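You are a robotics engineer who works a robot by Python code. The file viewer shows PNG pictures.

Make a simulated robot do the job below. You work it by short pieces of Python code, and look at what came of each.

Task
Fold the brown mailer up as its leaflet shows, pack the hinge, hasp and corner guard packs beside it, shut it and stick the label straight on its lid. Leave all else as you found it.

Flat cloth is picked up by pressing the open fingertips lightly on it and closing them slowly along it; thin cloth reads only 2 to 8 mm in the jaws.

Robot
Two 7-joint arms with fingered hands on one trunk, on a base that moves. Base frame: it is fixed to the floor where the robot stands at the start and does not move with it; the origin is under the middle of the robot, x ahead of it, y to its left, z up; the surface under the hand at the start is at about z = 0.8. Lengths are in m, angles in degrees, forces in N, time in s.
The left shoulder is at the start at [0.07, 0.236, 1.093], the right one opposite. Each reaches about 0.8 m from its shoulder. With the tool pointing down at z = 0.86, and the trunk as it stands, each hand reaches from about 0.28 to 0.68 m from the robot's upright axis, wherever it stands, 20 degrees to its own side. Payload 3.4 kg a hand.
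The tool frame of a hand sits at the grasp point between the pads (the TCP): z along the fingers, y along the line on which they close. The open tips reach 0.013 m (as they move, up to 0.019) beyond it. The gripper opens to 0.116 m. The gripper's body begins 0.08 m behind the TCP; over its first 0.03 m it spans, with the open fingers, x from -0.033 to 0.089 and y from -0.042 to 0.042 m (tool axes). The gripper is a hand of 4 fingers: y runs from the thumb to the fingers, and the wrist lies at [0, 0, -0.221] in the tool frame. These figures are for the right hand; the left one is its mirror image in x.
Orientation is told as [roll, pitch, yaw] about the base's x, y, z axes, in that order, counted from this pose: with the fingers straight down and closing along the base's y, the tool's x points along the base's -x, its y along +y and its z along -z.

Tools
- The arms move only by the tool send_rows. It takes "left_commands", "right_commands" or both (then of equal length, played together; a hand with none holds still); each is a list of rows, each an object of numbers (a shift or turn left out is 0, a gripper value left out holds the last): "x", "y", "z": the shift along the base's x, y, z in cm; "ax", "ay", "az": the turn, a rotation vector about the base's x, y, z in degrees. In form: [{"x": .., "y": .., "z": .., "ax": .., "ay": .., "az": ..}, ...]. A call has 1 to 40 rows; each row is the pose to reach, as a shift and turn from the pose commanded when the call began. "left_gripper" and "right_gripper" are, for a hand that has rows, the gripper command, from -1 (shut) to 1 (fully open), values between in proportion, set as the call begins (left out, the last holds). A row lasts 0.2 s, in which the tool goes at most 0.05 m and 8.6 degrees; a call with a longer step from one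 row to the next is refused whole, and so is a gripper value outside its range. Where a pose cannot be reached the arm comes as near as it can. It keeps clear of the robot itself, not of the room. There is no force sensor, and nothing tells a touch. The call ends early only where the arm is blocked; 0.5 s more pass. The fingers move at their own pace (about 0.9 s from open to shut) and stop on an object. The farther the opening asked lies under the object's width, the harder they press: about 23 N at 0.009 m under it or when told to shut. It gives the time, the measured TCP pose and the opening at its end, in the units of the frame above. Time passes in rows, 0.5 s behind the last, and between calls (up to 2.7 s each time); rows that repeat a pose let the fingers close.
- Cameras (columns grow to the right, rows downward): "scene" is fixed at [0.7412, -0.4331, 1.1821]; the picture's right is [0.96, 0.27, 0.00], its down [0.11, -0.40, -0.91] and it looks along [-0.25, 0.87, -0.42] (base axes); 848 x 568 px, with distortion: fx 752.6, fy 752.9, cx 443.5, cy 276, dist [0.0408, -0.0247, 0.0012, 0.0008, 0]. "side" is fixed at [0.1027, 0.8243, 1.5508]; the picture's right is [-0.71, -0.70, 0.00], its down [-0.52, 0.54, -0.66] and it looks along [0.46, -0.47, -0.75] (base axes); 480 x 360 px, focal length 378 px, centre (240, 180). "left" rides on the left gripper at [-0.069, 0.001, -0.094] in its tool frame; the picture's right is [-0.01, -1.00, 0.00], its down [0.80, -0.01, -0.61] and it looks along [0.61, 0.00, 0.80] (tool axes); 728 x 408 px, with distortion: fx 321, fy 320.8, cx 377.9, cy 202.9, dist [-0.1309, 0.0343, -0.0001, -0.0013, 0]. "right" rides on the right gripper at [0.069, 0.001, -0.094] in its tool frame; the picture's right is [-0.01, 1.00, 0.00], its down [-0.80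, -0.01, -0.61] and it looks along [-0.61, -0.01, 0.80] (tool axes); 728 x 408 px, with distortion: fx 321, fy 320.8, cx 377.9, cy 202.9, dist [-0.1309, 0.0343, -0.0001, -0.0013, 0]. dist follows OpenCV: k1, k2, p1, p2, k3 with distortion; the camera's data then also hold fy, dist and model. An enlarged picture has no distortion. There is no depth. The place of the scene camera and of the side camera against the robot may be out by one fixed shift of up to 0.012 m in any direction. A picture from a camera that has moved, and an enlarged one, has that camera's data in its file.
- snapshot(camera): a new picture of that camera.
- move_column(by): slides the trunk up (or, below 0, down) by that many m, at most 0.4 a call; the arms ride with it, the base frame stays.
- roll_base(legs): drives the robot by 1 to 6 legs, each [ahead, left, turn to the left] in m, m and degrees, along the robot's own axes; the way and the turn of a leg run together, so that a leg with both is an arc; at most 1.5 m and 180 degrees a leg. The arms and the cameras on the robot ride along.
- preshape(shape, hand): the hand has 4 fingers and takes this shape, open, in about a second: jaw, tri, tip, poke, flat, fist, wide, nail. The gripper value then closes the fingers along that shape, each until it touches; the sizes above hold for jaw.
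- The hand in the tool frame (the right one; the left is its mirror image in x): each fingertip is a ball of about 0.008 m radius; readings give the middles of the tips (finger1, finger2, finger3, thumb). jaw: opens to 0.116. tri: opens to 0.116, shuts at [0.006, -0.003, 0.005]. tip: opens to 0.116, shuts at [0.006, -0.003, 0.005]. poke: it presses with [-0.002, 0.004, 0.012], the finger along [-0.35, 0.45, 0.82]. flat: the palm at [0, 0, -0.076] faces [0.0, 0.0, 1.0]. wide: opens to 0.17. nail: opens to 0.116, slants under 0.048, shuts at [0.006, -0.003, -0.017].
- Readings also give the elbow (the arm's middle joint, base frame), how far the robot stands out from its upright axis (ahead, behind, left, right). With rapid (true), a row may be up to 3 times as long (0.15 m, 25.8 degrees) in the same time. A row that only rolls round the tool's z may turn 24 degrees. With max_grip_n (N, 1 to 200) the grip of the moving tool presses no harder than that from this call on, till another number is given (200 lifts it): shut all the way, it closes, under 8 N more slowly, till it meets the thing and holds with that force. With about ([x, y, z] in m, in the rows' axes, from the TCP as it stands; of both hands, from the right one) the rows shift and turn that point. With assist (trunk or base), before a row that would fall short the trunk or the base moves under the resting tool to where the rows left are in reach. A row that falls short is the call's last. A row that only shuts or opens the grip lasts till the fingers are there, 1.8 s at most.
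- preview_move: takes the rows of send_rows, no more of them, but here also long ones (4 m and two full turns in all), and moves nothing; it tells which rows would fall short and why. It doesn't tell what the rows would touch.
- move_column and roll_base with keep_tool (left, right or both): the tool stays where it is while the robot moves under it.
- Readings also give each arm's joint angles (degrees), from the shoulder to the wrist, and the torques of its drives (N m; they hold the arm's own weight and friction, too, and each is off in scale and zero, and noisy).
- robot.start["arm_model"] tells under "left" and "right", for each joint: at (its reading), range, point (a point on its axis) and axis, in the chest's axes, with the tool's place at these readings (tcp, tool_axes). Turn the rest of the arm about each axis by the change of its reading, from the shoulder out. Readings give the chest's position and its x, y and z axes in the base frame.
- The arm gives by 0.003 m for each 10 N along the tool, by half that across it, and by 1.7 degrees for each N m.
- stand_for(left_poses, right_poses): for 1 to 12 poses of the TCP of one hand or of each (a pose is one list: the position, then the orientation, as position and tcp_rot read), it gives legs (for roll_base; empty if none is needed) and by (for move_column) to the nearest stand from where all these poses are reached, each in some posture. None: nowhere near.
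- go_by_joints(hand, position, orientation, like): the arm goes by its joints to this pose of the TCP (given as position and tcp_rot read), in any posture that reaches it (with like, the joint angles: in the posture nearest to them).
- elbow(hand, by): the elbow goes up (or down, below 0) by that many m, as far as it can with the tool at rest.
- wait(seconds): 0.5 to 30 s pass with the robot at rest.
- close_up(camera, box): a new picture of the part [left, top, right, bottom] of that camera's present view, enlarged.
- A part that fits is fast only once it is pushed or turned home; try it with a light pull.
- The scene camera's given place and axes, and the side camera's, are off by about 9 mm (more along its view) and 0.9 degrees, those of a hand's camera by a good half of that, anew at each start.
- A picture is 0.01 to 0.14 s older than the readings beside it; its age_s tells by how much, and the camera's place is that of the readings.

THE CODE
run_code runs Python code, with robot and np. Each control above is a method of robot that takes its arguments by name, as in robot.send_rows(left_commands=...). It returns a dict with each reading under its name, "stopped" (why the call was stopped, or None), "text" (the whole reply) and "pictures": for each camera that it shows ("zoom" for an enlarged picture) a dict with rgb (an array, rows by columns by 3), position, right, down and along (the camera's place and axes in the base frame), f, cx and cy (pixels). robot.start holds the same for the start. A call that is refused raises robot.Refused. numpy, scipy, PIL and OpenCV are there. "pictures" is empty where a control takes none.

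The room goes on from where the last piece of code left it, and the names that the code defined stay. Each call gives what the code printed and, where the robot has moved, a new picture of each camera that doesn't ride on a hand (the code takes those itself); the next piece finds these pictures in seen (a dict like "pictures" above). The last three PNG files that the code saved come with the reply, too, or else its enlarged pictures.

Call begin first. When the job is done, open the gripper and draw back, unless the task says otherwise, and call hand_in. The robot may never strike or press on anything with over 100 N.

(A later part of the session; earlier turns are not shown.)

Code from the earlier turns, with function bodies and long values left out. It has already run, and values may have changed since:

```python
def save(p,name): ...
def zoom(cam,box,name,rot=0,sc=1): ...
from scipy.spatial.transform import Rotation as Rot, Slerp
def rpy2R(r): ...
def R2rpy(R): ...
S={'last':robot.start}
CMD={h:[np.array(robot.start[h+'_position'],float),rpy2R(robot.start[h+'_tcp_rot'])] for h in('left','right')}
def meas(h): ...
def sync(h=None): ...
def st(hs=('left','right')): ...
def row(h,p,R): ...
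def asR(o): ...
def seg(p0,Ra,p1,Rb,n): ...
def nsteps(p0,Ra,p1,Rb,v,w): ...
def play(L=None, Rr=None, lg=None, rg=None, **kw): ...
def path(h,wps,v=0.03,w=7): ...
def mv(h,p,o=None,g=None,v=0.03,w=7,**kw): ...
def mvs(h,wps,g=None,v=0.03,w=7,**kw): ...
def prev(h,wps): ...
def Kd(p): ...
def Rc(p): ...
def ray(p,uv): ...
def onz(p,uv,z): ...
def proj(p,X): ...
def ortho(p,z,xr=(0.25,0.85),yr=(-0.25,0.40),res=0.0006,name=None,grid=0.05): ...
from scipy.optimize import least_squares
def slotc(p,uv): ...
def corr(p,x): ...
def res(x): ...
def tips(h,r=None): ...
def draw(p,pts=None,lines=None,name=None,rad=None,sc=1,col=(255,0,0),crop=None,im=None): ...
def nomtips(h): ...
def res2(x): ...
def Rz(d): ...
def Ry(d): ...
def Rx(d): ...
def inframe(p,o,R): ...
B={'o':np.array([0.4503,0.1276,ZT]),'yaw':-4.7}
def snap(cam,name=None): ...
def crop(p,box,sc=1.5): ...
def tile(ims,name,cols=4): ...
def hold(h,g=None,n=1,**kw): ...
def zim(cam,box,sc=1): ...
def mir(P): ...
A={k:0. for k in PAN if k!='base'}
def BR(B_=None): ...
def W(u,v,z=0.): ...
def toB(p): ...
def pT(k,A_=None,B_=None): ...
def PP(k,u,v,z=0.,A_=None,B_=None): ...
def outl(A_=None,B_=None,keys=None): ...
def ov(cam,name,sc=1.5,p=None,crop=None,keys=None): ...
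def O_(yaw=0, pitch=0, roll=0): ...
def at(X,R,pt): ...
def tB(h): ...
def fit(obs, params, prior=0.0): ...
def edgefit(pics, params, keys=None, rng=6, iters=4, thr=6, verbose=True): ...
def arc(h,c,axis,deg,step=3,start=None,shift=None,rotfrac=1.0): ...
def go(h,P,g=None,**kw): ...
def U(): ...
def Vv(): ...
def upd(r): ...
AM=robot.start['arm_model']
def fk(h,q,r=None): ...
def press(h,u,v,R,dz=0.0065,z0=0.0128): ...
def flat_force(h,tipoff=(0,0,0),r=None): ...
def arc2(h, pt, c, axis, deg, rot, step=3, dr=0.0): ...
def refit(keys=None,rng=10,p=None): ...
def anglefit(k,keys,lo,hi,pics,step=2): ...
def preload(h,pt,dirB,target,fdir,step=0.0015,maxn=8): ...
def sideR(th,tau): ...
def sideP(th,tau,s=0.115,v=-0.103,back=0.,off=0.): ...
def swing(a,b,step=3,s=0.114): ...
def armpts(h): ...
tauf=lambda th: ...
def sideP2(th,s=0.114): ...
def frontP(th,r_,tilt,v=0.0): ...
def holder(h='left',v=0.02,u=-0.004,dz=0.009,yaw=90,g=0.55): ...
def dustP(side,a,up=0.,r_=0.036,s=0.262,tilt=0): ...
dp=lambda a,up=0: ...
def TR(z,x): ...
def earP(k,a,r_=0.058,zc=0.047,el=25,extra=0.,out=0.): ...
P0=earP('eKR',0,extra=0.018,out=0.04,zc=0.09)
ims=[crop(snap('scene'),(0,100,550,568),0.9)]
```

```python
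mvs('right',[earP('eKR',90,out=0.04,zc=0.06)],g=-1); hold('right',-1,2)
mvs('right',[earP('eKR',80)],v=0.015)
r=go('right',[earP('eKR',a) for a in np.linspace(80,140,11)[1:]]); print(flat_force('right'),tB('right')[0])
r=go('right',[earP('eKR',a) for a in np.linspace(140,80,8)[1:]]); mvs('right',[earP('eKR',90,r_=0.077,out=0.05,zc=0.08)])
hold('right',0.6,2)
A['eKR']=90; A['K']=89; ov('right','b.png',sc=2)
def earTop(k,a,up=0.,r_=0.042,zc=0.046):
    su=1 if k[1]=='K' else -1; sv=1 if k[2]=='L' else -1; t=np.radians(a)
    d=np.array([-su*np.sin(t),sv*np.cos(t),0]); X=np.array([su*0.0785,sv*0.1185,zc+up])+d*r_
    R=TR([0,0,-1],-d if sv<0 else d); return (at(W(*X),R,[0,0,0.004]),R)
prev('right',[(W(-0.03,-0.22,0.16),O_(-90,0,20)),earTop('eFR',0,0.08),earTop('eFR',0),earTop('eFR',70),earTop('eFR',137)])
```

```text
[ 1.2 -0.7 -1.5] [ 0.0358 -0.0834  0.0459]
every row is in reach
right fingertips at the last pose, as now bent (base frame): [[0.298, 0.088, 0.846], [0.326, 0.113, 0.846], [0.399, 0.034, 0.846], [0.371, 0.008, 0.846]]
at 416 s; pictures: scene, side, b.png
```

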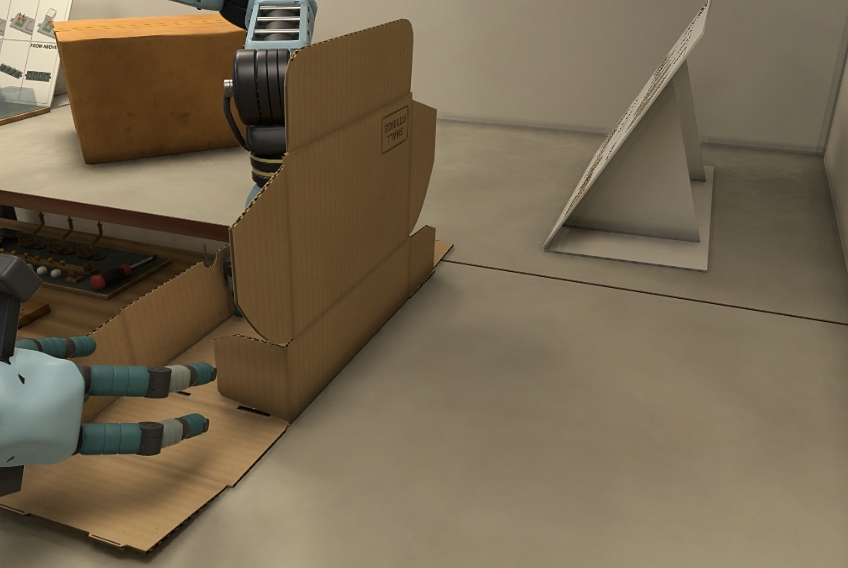

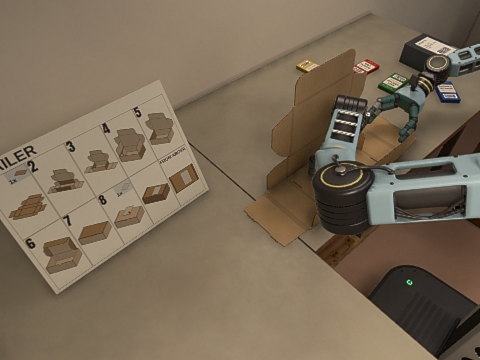

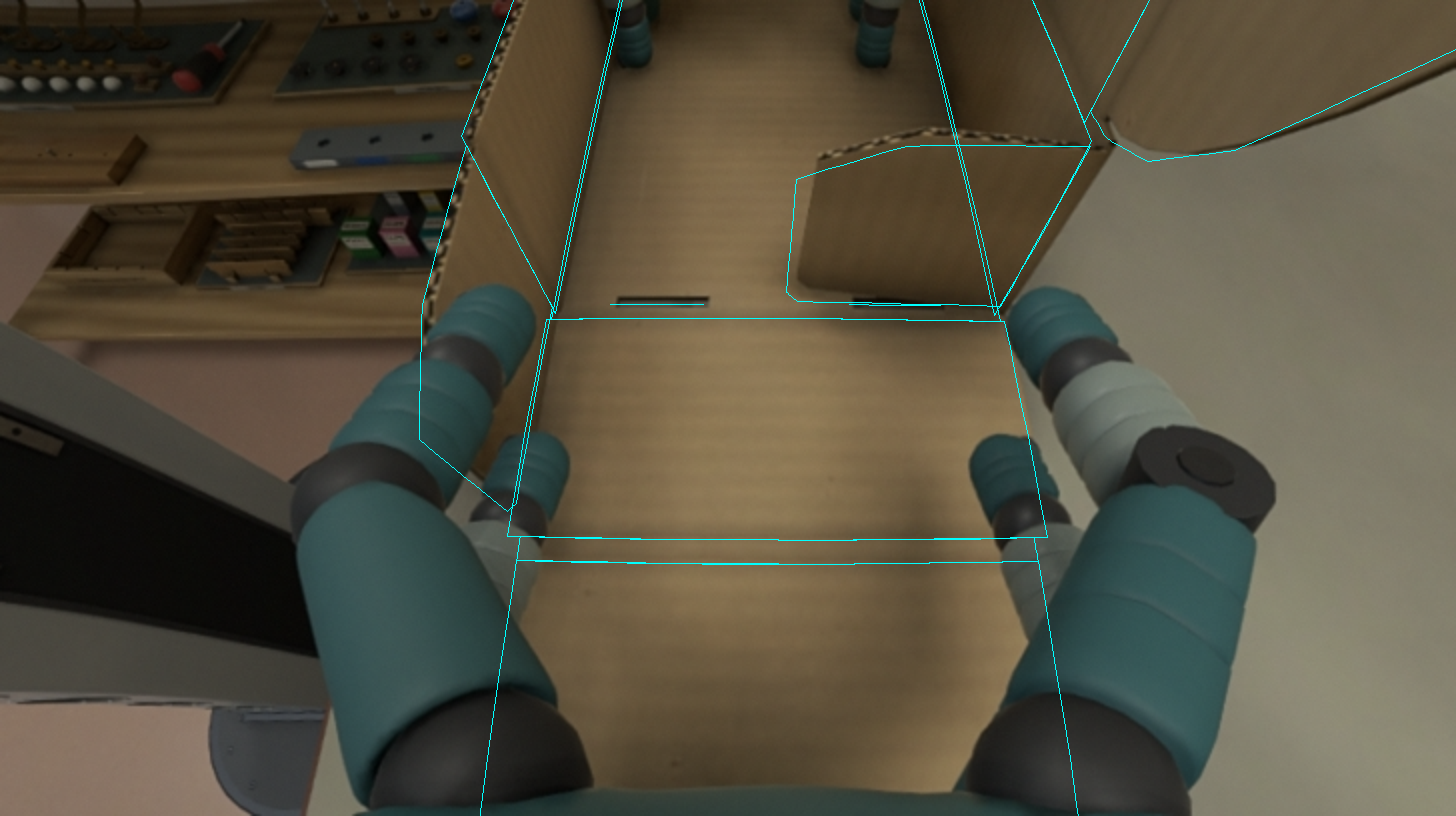

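```python
A['eKR']=95; A['K']=87.3
mvs('right',[(W(-0.03,-0.22,0.16),O_(-90,0,20)),earTop('eFR',0,0.07)],g=-0.4); mvs('right',[earTop('eFR',0)],v=0.015)
hold('right',-1,3,max_grip_n=15)
ims=[]
for a0,a1 in ((0,70),(70,134)):
    r=go('right',[earTop('eFR',a) for a in np.linspace(a0,a1,12)[1:]]); print(flat_force('right'),r['right_joint torques'])
    ims.append(crop(snap('scene'),(0,100,550,568),1))
r=go('right',[earTop('eFR',a) for a in np.linspace(134,93,8)[1:]]); hold('right',-0.4,3); mvs('right',[earTop('eFR',93,0.07)],v=0.015)
ims.append(crop(snap('scene'),(0,100,550,568),1)); tile(ims,'a.png',3)
mvs('right',[(W(-0.02,-0.2,0.16),O_(-70,0,25)),earP('eKR',90,r_=0.077,out=0.05,zc=0.11,el=45)],g=0.8); A['eFR']=92; ov('right','b.png',sc=2)
```

```text
[-5.1  6.6 -0. ] [11.45, -5.17, 5.88, 4.08, 1.05, 1.48, 0.05]
[1.9 9.4 0.1] [9.63, -4.3, 3.59, 1.91, -0.52, 2.05, -0.87]
at 439 s; pictures: scene, side, a.png, b.png
```

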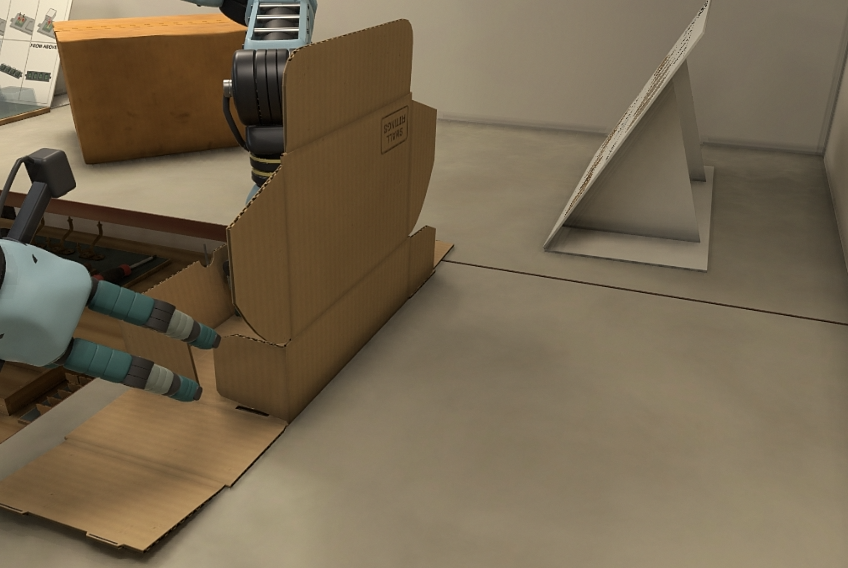

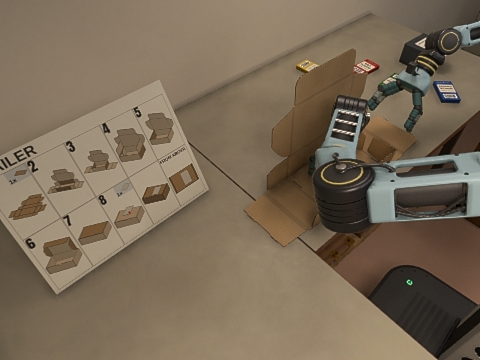

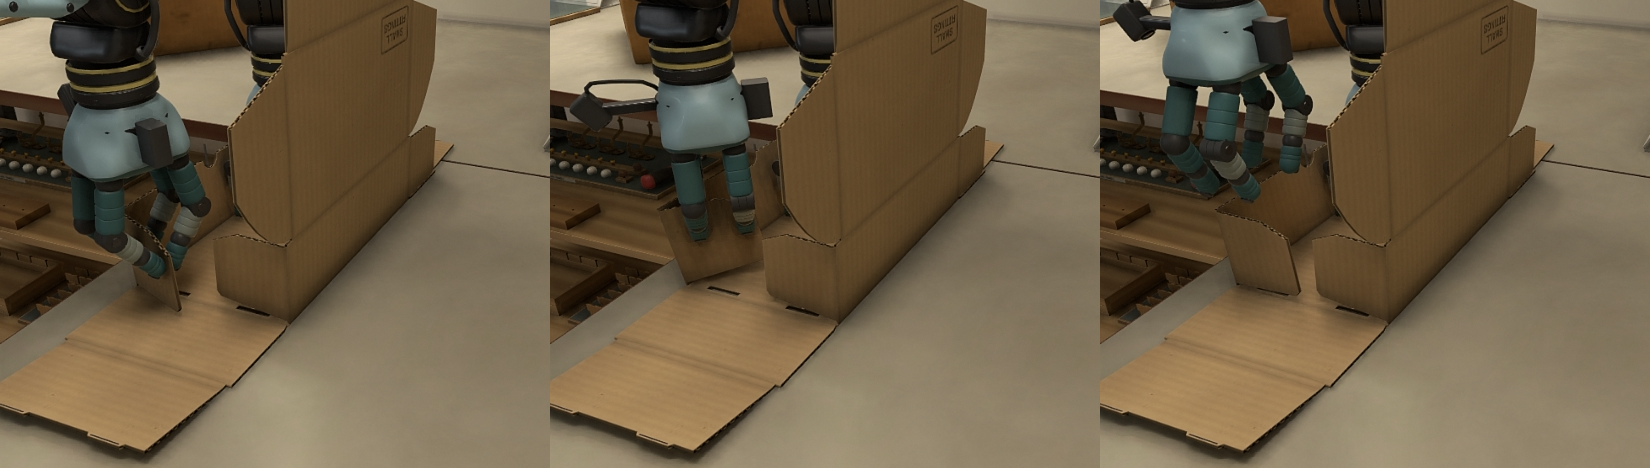

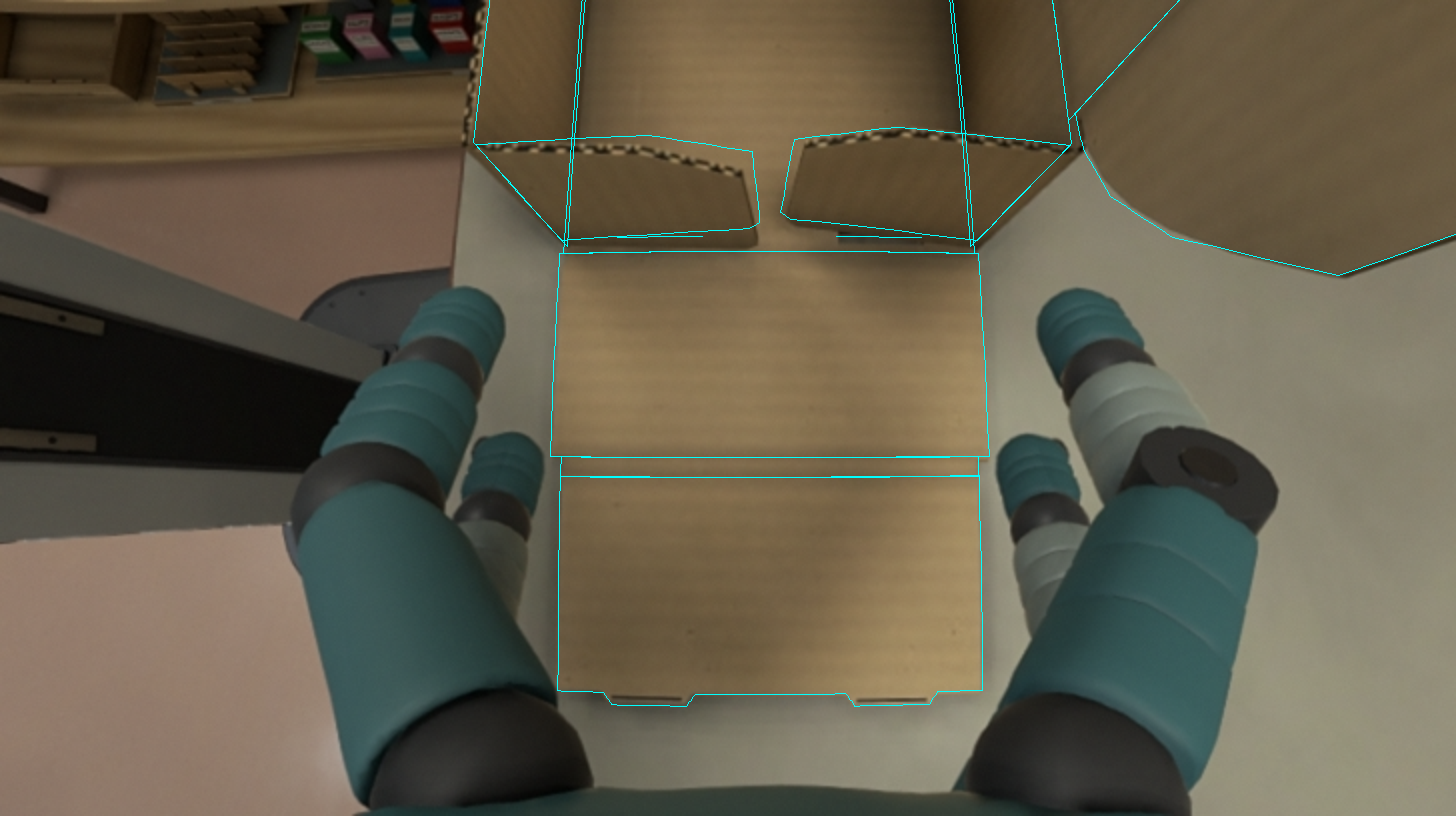

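```python
mvs('right',[earP('eFR',90,out=0.04,zc=0.07)],g=-1); hold('right',-1,2)
mvs('right',[earP('eFR',80)],v=0.015)
r=go('right',[earP('eFR',a) for a in np.linspace(80,138,11)[1:]]); print(flat_force('right'),tB('right')[0]); A['eFR']=136; ov('right','a.png')
r=go('right',[earP('eFR',a) for a in np.linspace(138,80,8)[1:]]); mvs('right',[earP('eKR',90,r_=0.077,out=0.05,zc=0.11,el=45)])
hold('right',0.8,2); A['eFR']=93; ov('right','b.png',sc=2)
```

```text
[-0.6 -0.8 -1.8] [-0.0242 -0.0855  0.0463]
at 451 s; pictures: scene, side, a.png, b.png
```

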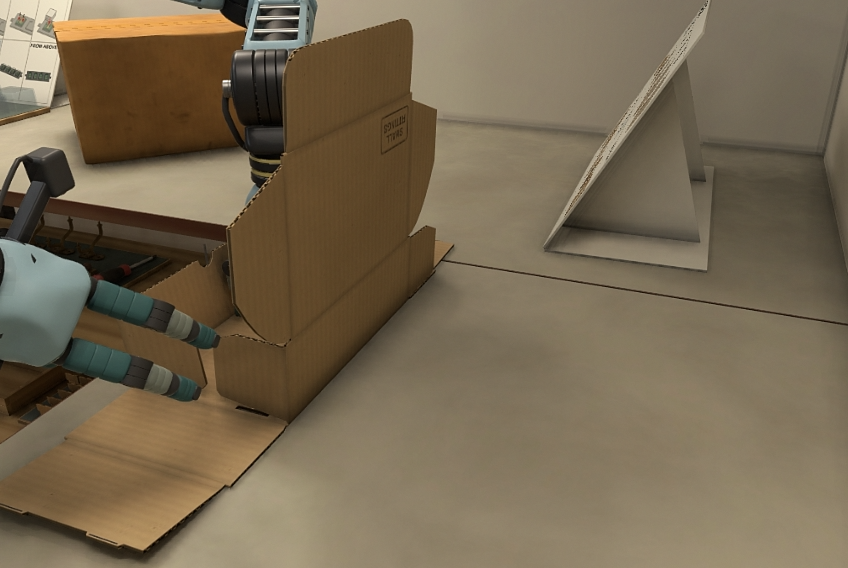

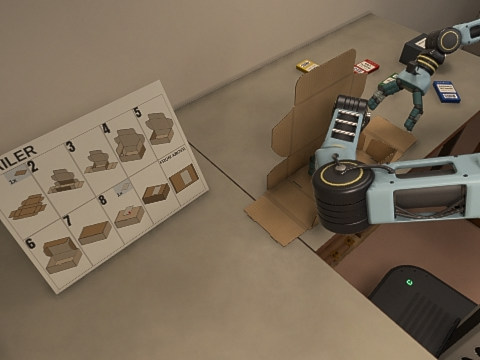

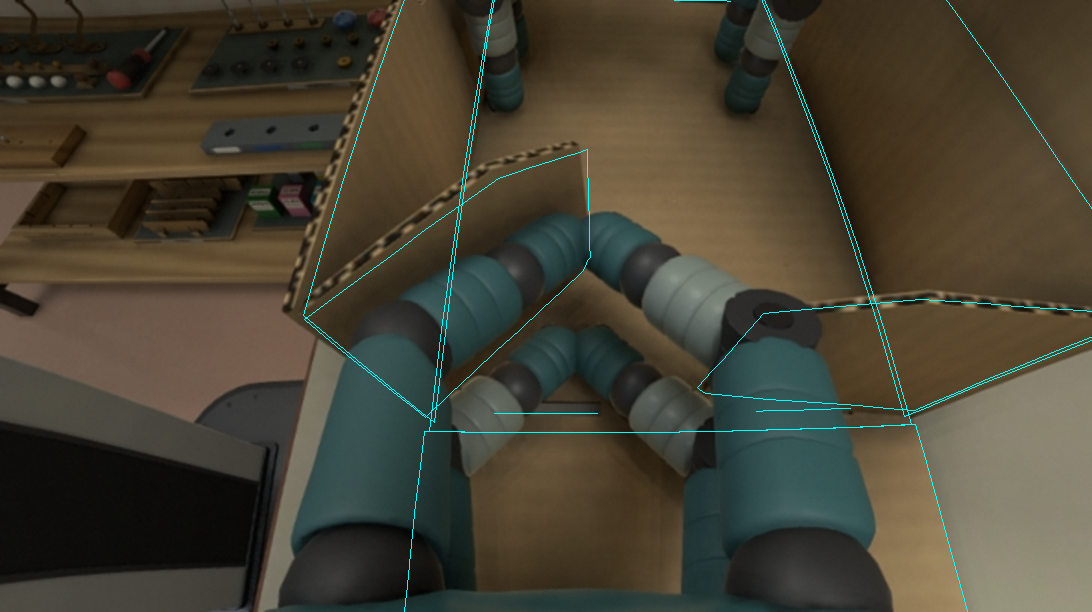

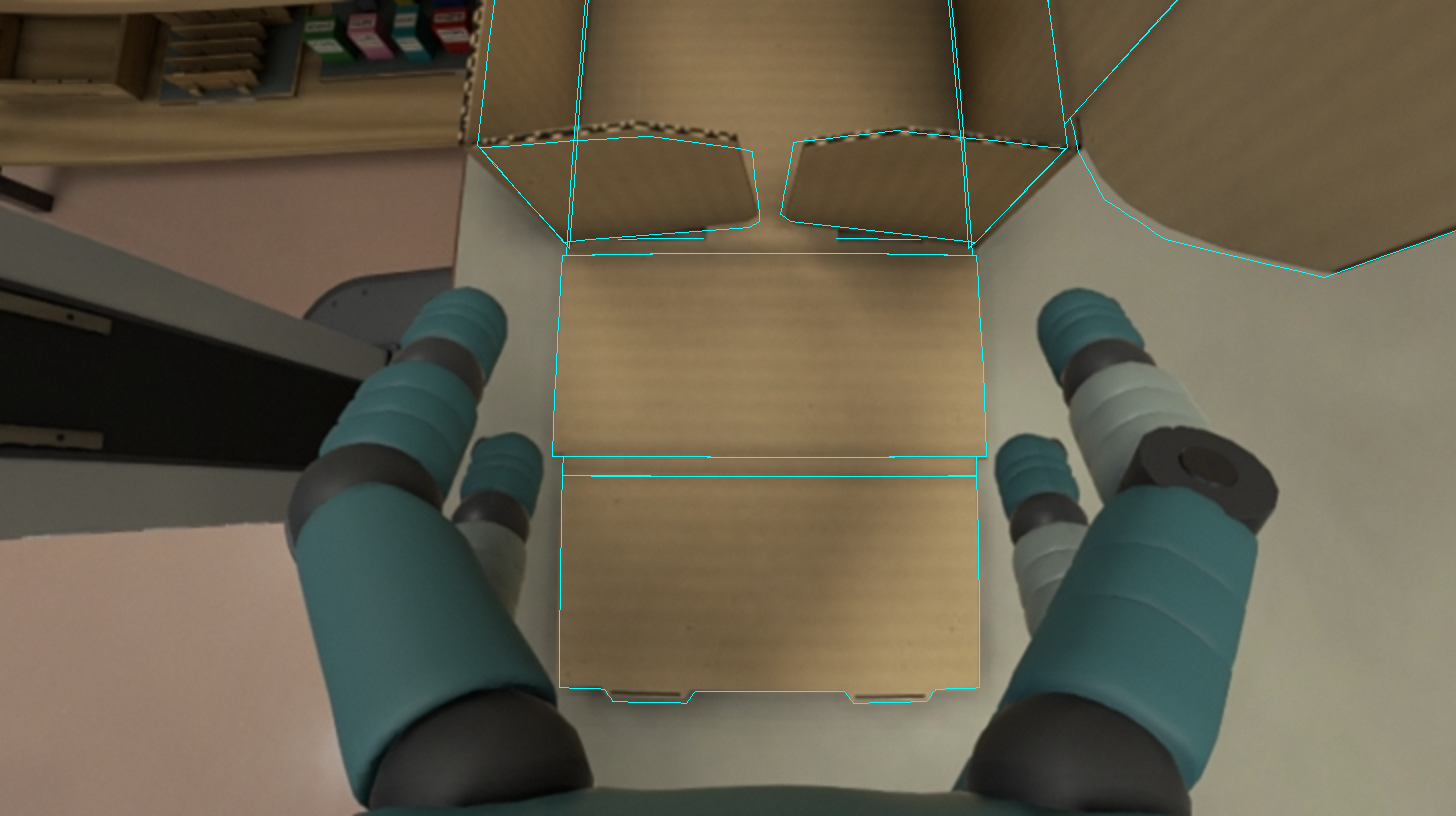

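```python
A.update(eFR=95,eKR=95,F=86.3,K=86.8)
mv('right',W(-0.06,-0.25,0.2),O_(0,0,20))
mv('left',W(-0.008,0.04,0.14),v=0.02); mv('left',W(-0.1,0.2,0.2),O_(90))
r=upd(robot.roll_base(legs=[[0.07,0,0]])); r=upd(robot.move_column(by=-0.03)); sync(); print(r['robot x, y, heading'],r['chest position'])
p=snap('scene'); edgefit([p],['x','y','yaw'],keys=['iR','oR','iL','eKL'],rng=5)
print(onz(p,[(545,247),(708,269)],0.80))
mv('right',W(-0.02,-0.2,0.16),O_(80),g=0.55)
holder('right',v=-0.03,u=-0.006); st()
P0=earP('eKL',0,extra=0.015,out=0.035,zc=0.09)
prev('left',[(W(-0.03,0.27,0.2),O_(90,0,-35)),P0,earP('eKL',0,extra=0.015),earP('eKL',60),earP('eKL',138)])
ov('right','a.png')
```

```text
[0.0573, 0.0398, 0.3] [0.0509, 0.0409, 1.1435]
edgefit {'x': 0.4061, 'y': 0.1468, 'yaw': -4.8381} 45 med 0.27
[[0.6128 0.4404 0.8   ]
 [0.8064 0.4285 0.8   ]]
left [0.3933, 0.3523, 0.9699] [-0.1, 0.3, 85.7] gap 0.0909 err [-0.9  0.7  0.2] q [81.8, 86.6, -70.6, 132.5, -82.7, 98.4, 42.0] elb [0.1607, 0.5497, 1.1432]
right [0.3956, 0.1154, 0.8144] [0.0, -0.4, 85.1] gap 0.0883 err [-2.  -2.1  8.6] q [86.5, 2.8, -104.9, 96.9, 84.5, -75.2, -79.8] elb [0.3936, -0.1813, 1.1132]
every row is in reach
left fingertips at the last pose, as now bent (base frame): [[0.493, 0.223, 0.848], [0.495, 0.239, 0.814], [0.389, 0.247, 0.814], [0.388, 0.232, 0.848]]
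at 470 s; pictures: scene, side, a.png
```

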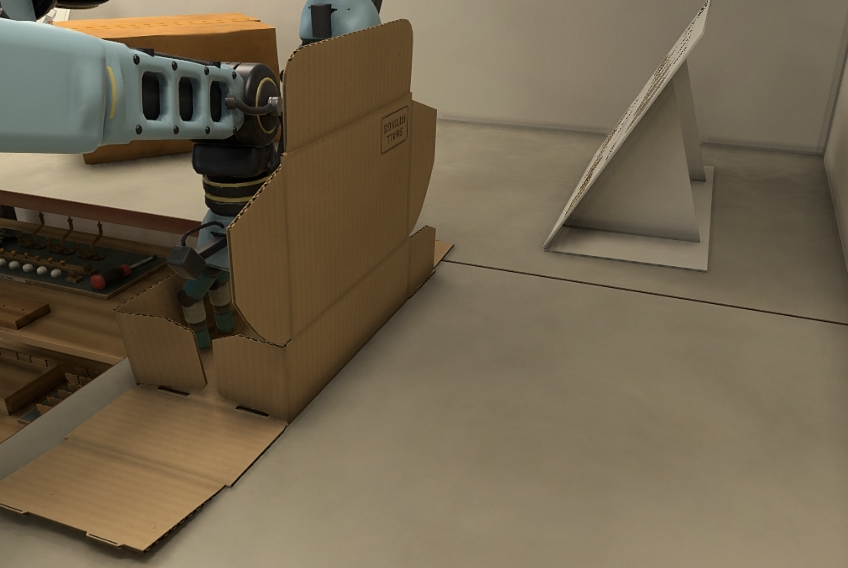

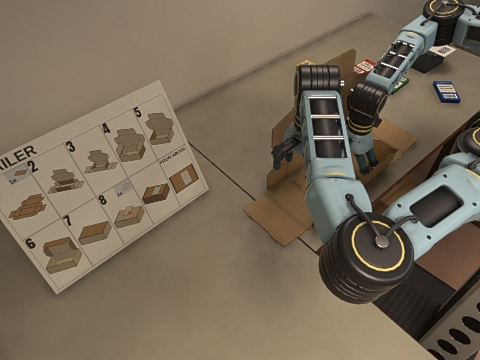

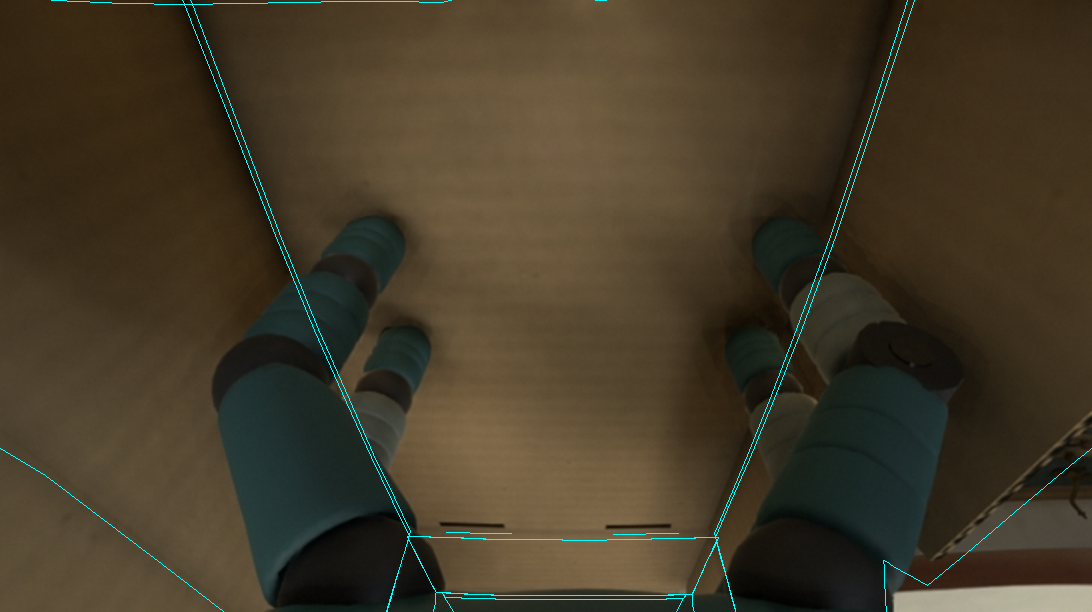

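```python
mvs('left',[(W(-0.03,0.27,0.2),O_(90,0,-35)),earP('eKL',90,r_=0.077,out=0.11,zc=0.11,el=35)],g=0.8); st(['left'])
pl=snap('left'); ov('left','a.png',p=pl,sc=2)
```

```text
left [0.4222, 0.3991, 0.9115] [-24.7, -50.0, -59.0] gap 0.1053 err [-5.7  1.  12.8] q [84.3, 94.0, -99.0, 94.5, -35.6, 81.2, -172.3] elb [0.1289, 0.5536, 1.119]
at 477 s; pictures: scene, side, a.png
```

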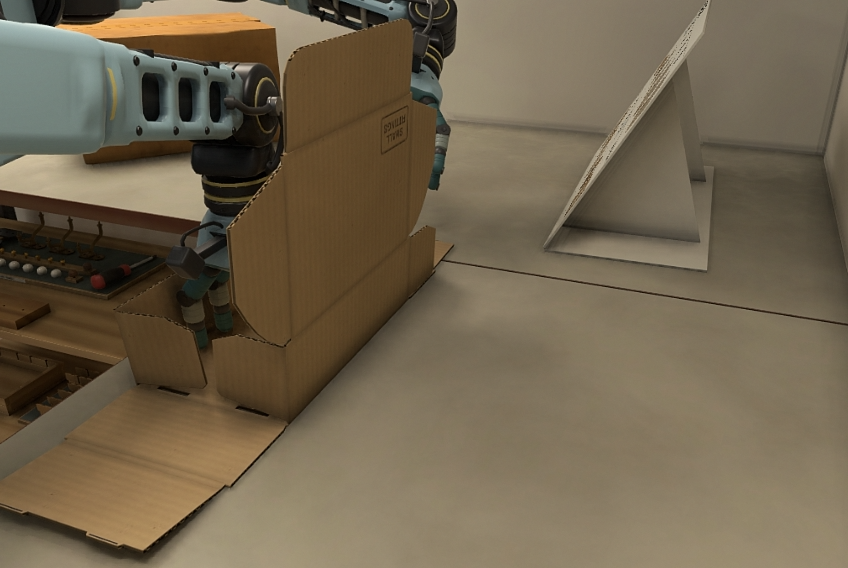

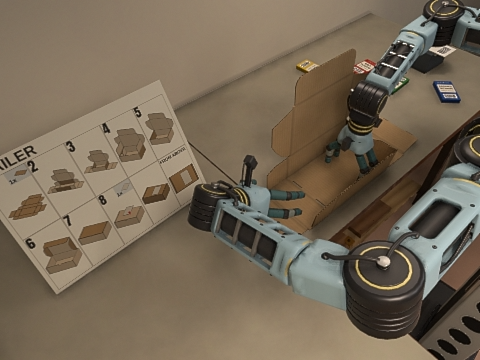

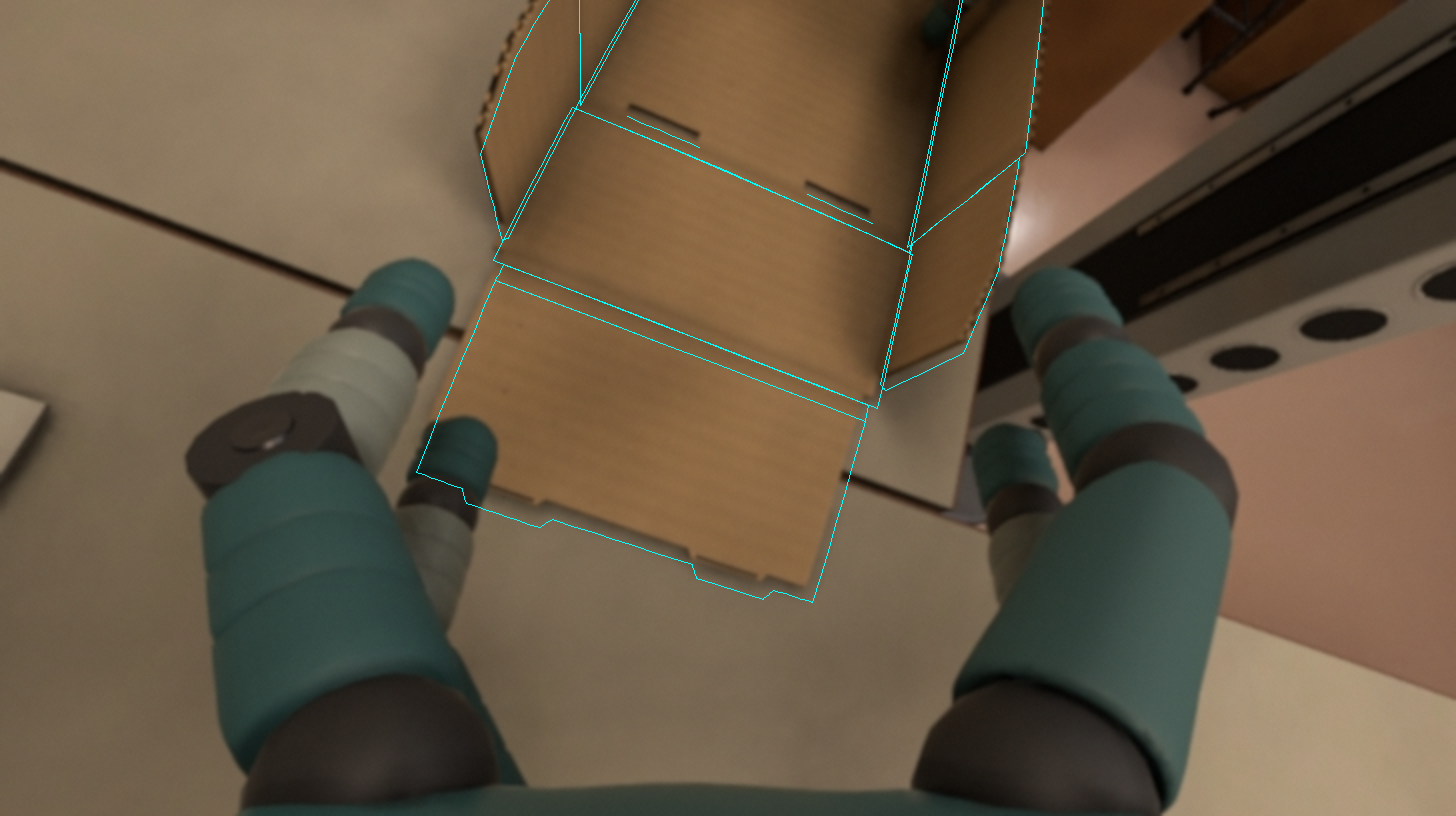

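```python
fit([(pl,'base',(0.041,0.115,-0.001),(664/2,121/2)),(pl,'base',(-0.041,0.115,-0.001),(838/2,196/2)),(pl,'iL',(-0.0715,0.277),(806/2,586/2)),(pl,'eFL',(-0.086,0.192),(886/2,374/2)),(pl,'eKL',(0.135,0.192,-0.0015),(477/2,131/2))],['x','y','yaw'])
ov('left','a.png',p=pl,sc=2)
def ik(h,p,R,q0=None,r=None,w_elb=0):
    r=r or S['last']; q0=np.array(q0 if q0 is not None else r[h+'_joint angles'],float); lim=np.array(AM[h]['range'])
    def f(q):
        pp,RR,_,_=fk(h,q,r); return np.r_[(pp-p)*1000,Rot.from_matrix(RR@R.T).as_rotvec(degrees=True)*3,(q-q0)*0.02]
    lim=lim.copy(); lim[6]=[-400,400]
    s=least_squares(f,np.clip(q0,lim[:,0]+.5,lim[:,1]-.5),bounds=(lim[:,0],lim[:,1])); return np.round(s.x,0),round(float(np.linalg.norm(s.fun[:6])),1)
sync('left')
for P in (P0,earP('eKL',0,extra=0.015),earP('eKL',60),earP('eKL',138),earP('eFL',0,extra=0.015),earP('eFL',60),earP('eFL',138)): print(ik('left',*P))
```

```text
fit {'x': 0.4063, 'y': 0.1406, 'yaw': -5.3652} res [-0.1 -0.5  0.   1.   1.1 -0.8 -1.9  0.8  0.4 -0.1]
(array([  72.,   61.,  -93.,   56.,  -23.,   90., -203.]), 0.0)
(array([  67.,   58.,  -93.,   59.,  -23.,   83., -205.]), 0.0)
(array([  69.,   74.,  -99.,   84.,  -23.,   72., -206.]), 0.0)
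(array([  68.,   73.,  -99.,   97.,  -25.,   60., -200.]), 0.0)
(array([  77.,   99., -116.,  106.,  -28.,   72., -213.]), 0.0)
(array([  72.,   86., -107.,   98.,  -24.,   69., -209.]), 0.0)
(array([  70.,   82., -105.,  109.,  -26.,   56., -203.]), 0.0)
at 477 s; pictures: a.png
```

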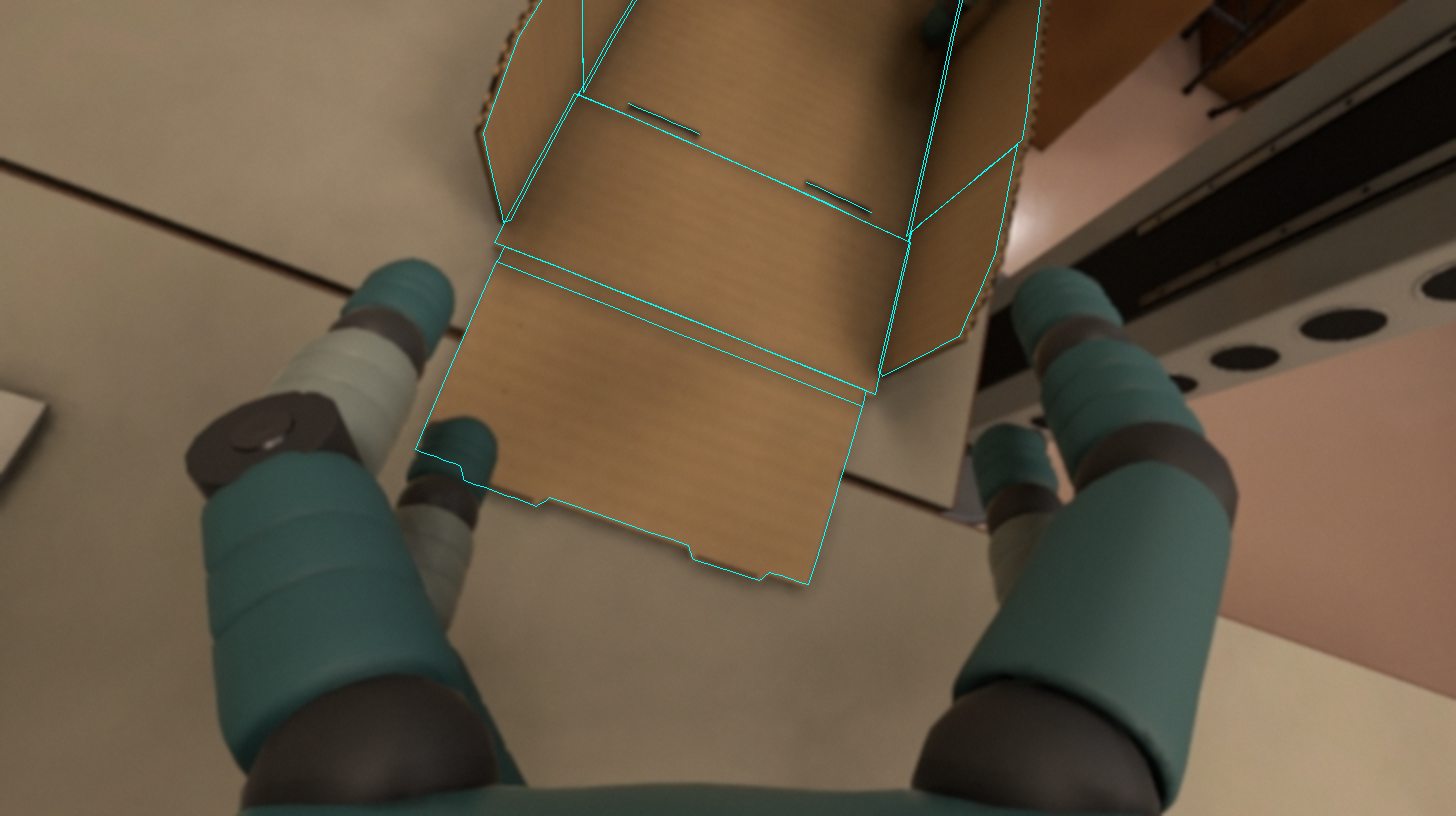

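```python
def roll(h,deg,g=None):
    p,R=CMD[h]; n=int(np.ceil(abs(deg)/18)); return go(h,[(p,R@Rz(deg*t)) for t in np.arange(1,n+1)/n],g=g)
mv('left',W(-0.04,0.29,0.2),g=-1); st(['left'])
roll('left',-300); st(['left'])
P0=earP('eKL',0,extra=0.015,out=0.035,zc=0.09)
mvs('left',[P0]); st(['left'])
mvs('left',[earP('eKL',0,extra=0.015)],v=0.015); st(['left'])
ov('left','a.png')
```

```text
left [0.3931, 0.4351, 1.003] [-24.8, -49.9, -58.9] gap 0.0733 err [-0.5  2.   1. ] q [89.7, 101.1, -87.3, 95.1, -35.5, 96.4, -162.2] elb [0.0959, 0.5492, 1.12]
left [0.3938, 0.4345, 1.0027] [42.3, -38.1, -146.0] gap 0.0 err [0.2 1.4 0.7] q [49.0, 104.1, -55.2, 94.9, -27.5, 92.0, 130.5] elb [0.0965, 0.5475, 1.1587]
left [0.5342, 0.3523, 0.876] [0.3, -65.0, -96.0] gap 0.0 err [ 0.5 -0.5 -0.5] q [52.4, 58.2, -56.6, 57.4, -42.7, 95.4, 166.3] elb [0.2613, 0.496, 1.0326]
left [0.5308, 0.3194, 0.8327] [0.4, -64.9, -96.1] gap 0.0 err [ 0.4  1.5 -0.8] q [47.7, 56.0, -57.9, 60.5, -43.0, 88.6, 164.1] elb [0.2565, 0.4904, 1.0134]
at 486 s; pictures: scene, side, a.png
```

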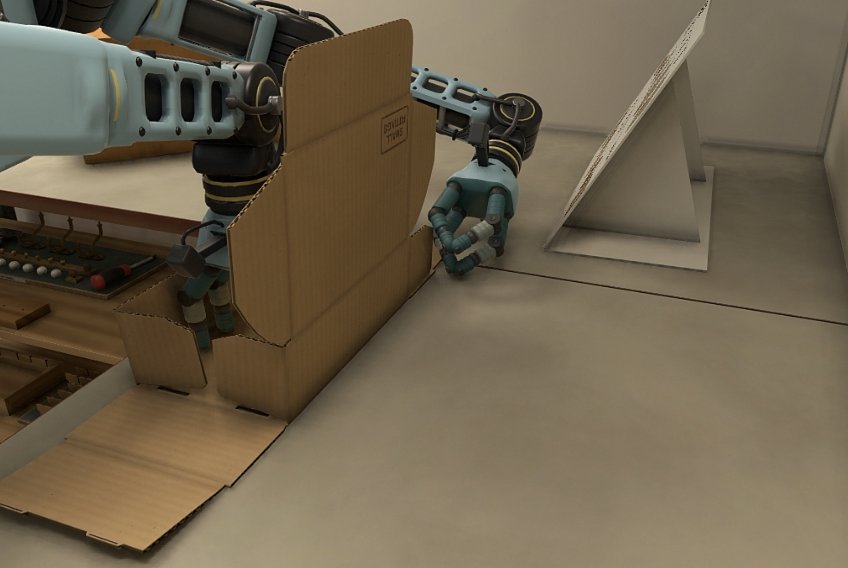

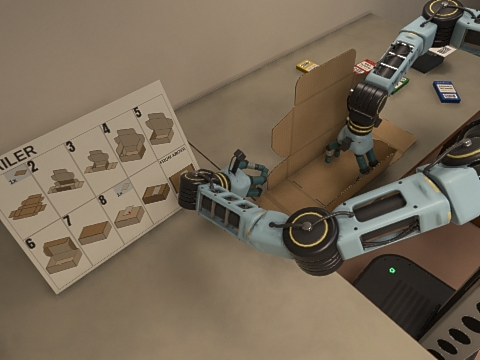

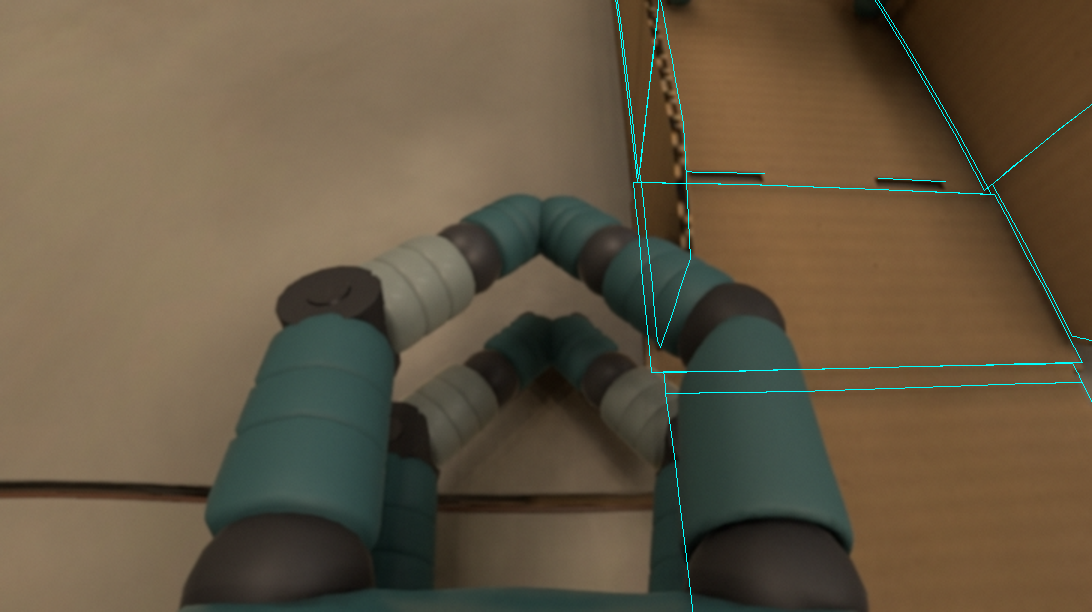

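```python
r=go('left',[earP('eKL',a) for a in np.linspace(-8,137,25)[1:]]); st(['left']); print(flat_force('left'),tB('left')[0]); A['eKL']=135; ov('left','a.png')
r=go('left',[earP('eKL',a) for a in np.linspace(137,80,8)[1:]]); mvs('left',[earP('eKL',90,r_=0.077,out=0.11,zc=0.07)])
P1=earP('eFL',0,extra=0.015,out=0.055,zc=0.07)
prev('left',[P1,earP('eFL',0,extra=0.015),earP('eFL',60),earP('eFL',137)])
hold('left',0.5,2); A['eKL']=94; ov('left','b.png',sc=2)
```

```text
left [0.4424, 0.2365, 0.8342] [0.5, -65.0, -96.1] gap 0.0 err [-1.1  2.3  0.7] q [34.3, 71.6, -58.3, 98.1, -38.6, 64.9, 169.3] elb [0.194, 0.53, 1.0378]
[ 0.9  0.2 -0.5] [0.0335 0.086  0.0476]
every row is in reach
left fingertips at the last pose, as now bent (base frame): [[0.393, 0.227, 0.849], [0.392, 0.244, 0.815], [0.383, 0.245, 0.815], [0.383, 0.23, 0.849]]
at 496 s; pictures: scene, side, a.png, b.png
```

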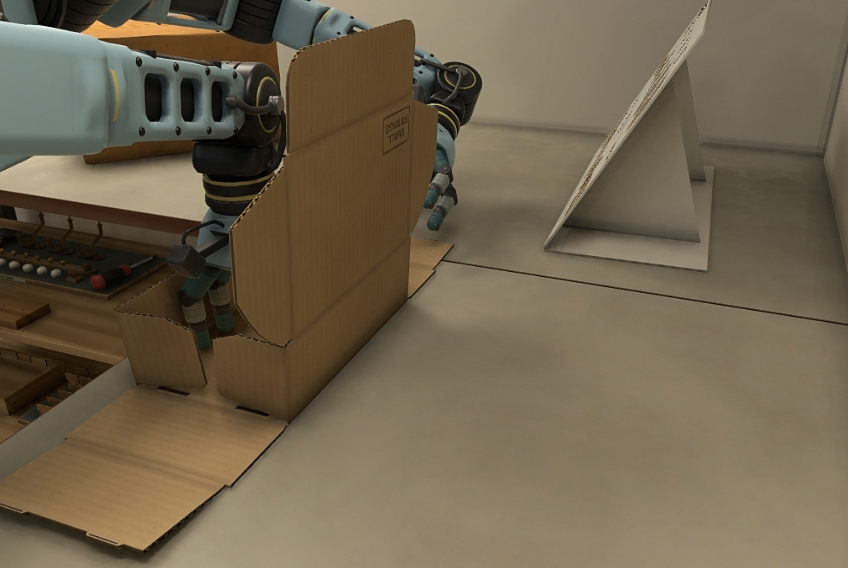

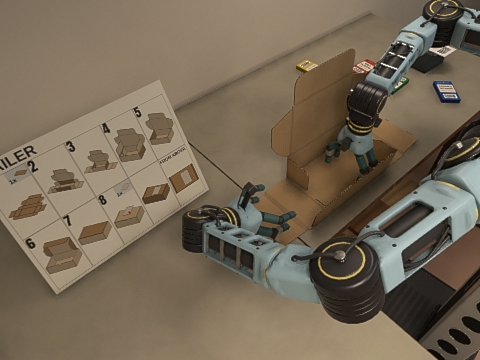

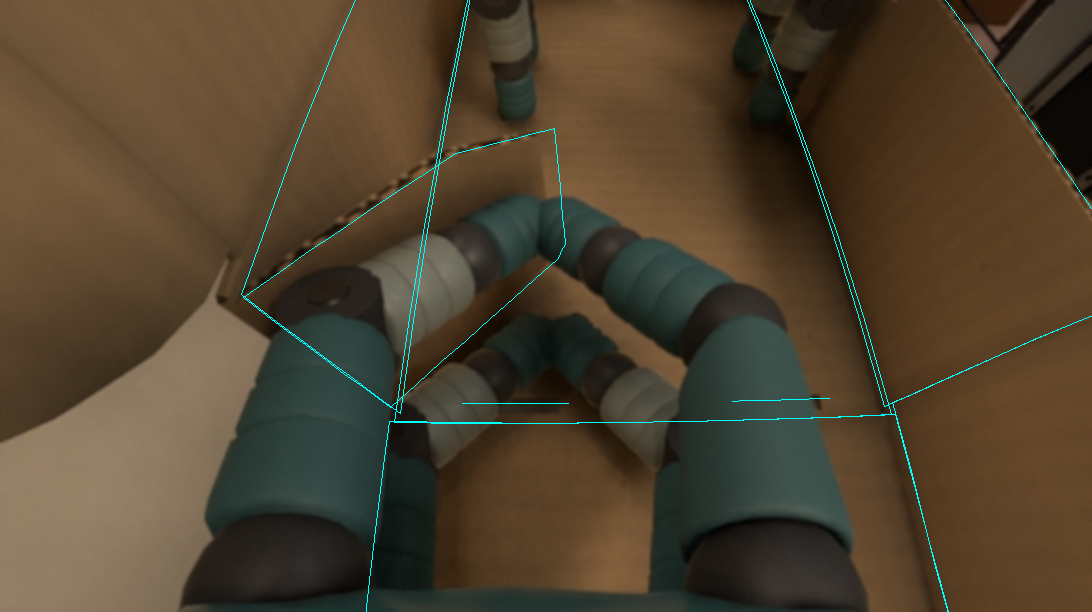

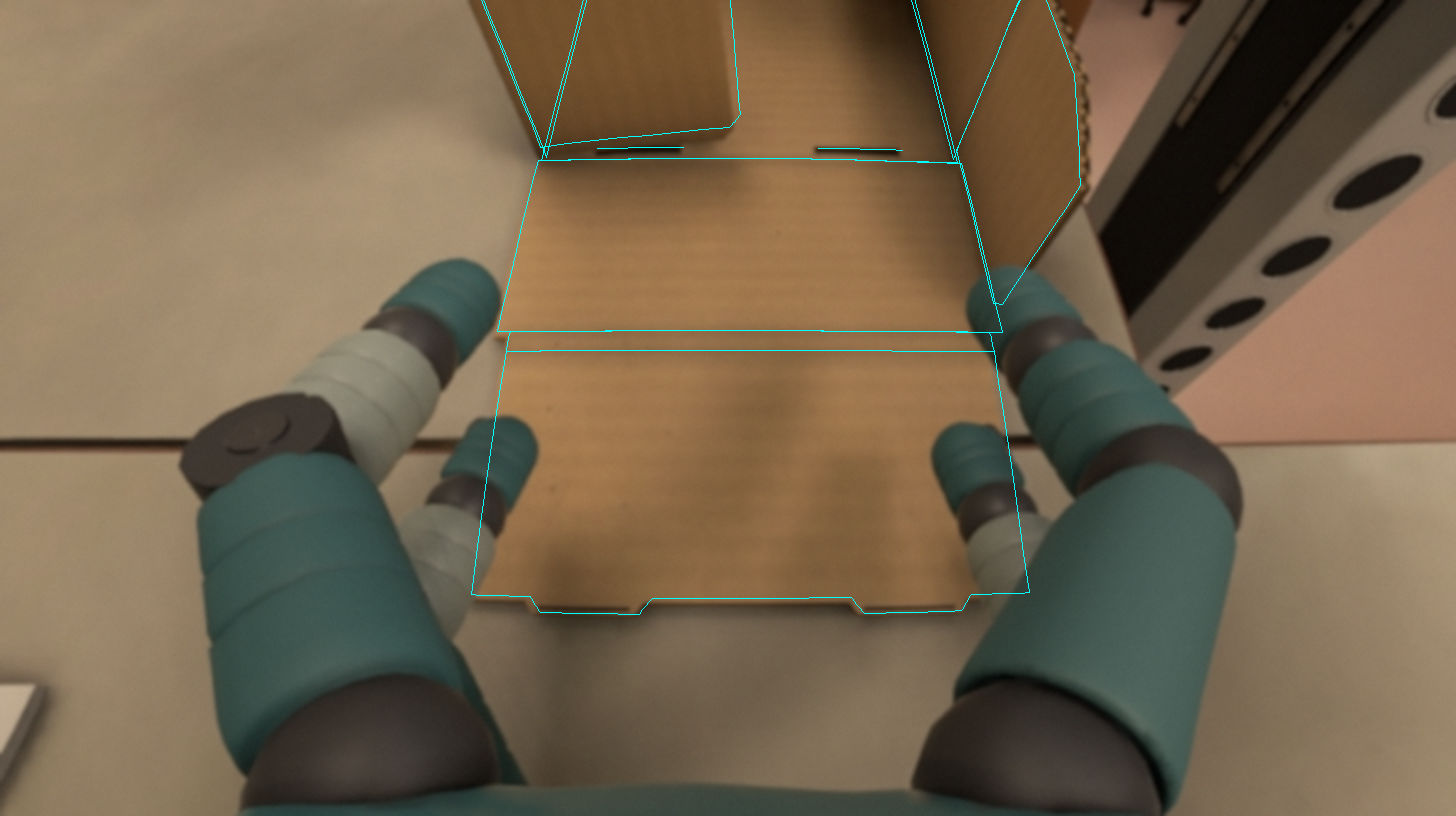

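```python
hold('left',-1,3); mvs('left',[P1]); mvs('left',[earP('eFL',0,extra=0.015)],v=0.015); st(['left'])
r=go('left',[earP('eFL',a) for a in np.linspace(-8,138,25)[1:]]); st(['left']); print(flat_force('left'),tB('left')[0]); A['eFL']=135; ov('left','a.png')
r=go('left',[earP('eFL',a) for a in np.linspace(138,80,8)[1:]]); mvs('left',[earP('eKL',90,r_=0.077,out=0.06,zc=0.11,el=35)])
hold('left',0.8,2); A['eFL']=94; ov('left','b.png',sc=2); st(['left'])
```

```text
left [0.3181, 0.3382, 0.8336] [0.6, -65.0, -96.1] gap 0.0001 err [0.8 0.3 0.1] q [20.6, 100.1, -65.3, 107.4, -18.5, 68.4, 138.9] elb [0.1209, 0.5518, 1.1424]
left [0.3865, 0.2396, 0.8342] [0.4, -64.9, -96.0] gap 0.0001 err [-0.   0.8  0.7] q [25.7, 82.5, -57.2, 109.7, -33.3, 59.0, 162.8] elb [0.1599, 0.5438, 1.0732]
[-0.1  0.1 -0.1] [-0.0227  0.0846  0.047 ]
left [0.4269, 0.3419, 0.8988] [-0.1, -54.9, -95.6] gap 0.104 err [1.2 0.  0.1] q [33.9, 88.7, -49.3, 100.0, -37.1, 77.0, 170.9] elb [0.15, 0.5484, 1.1052]
at 513 s; pictures: scene, side, a.png, b.png
```

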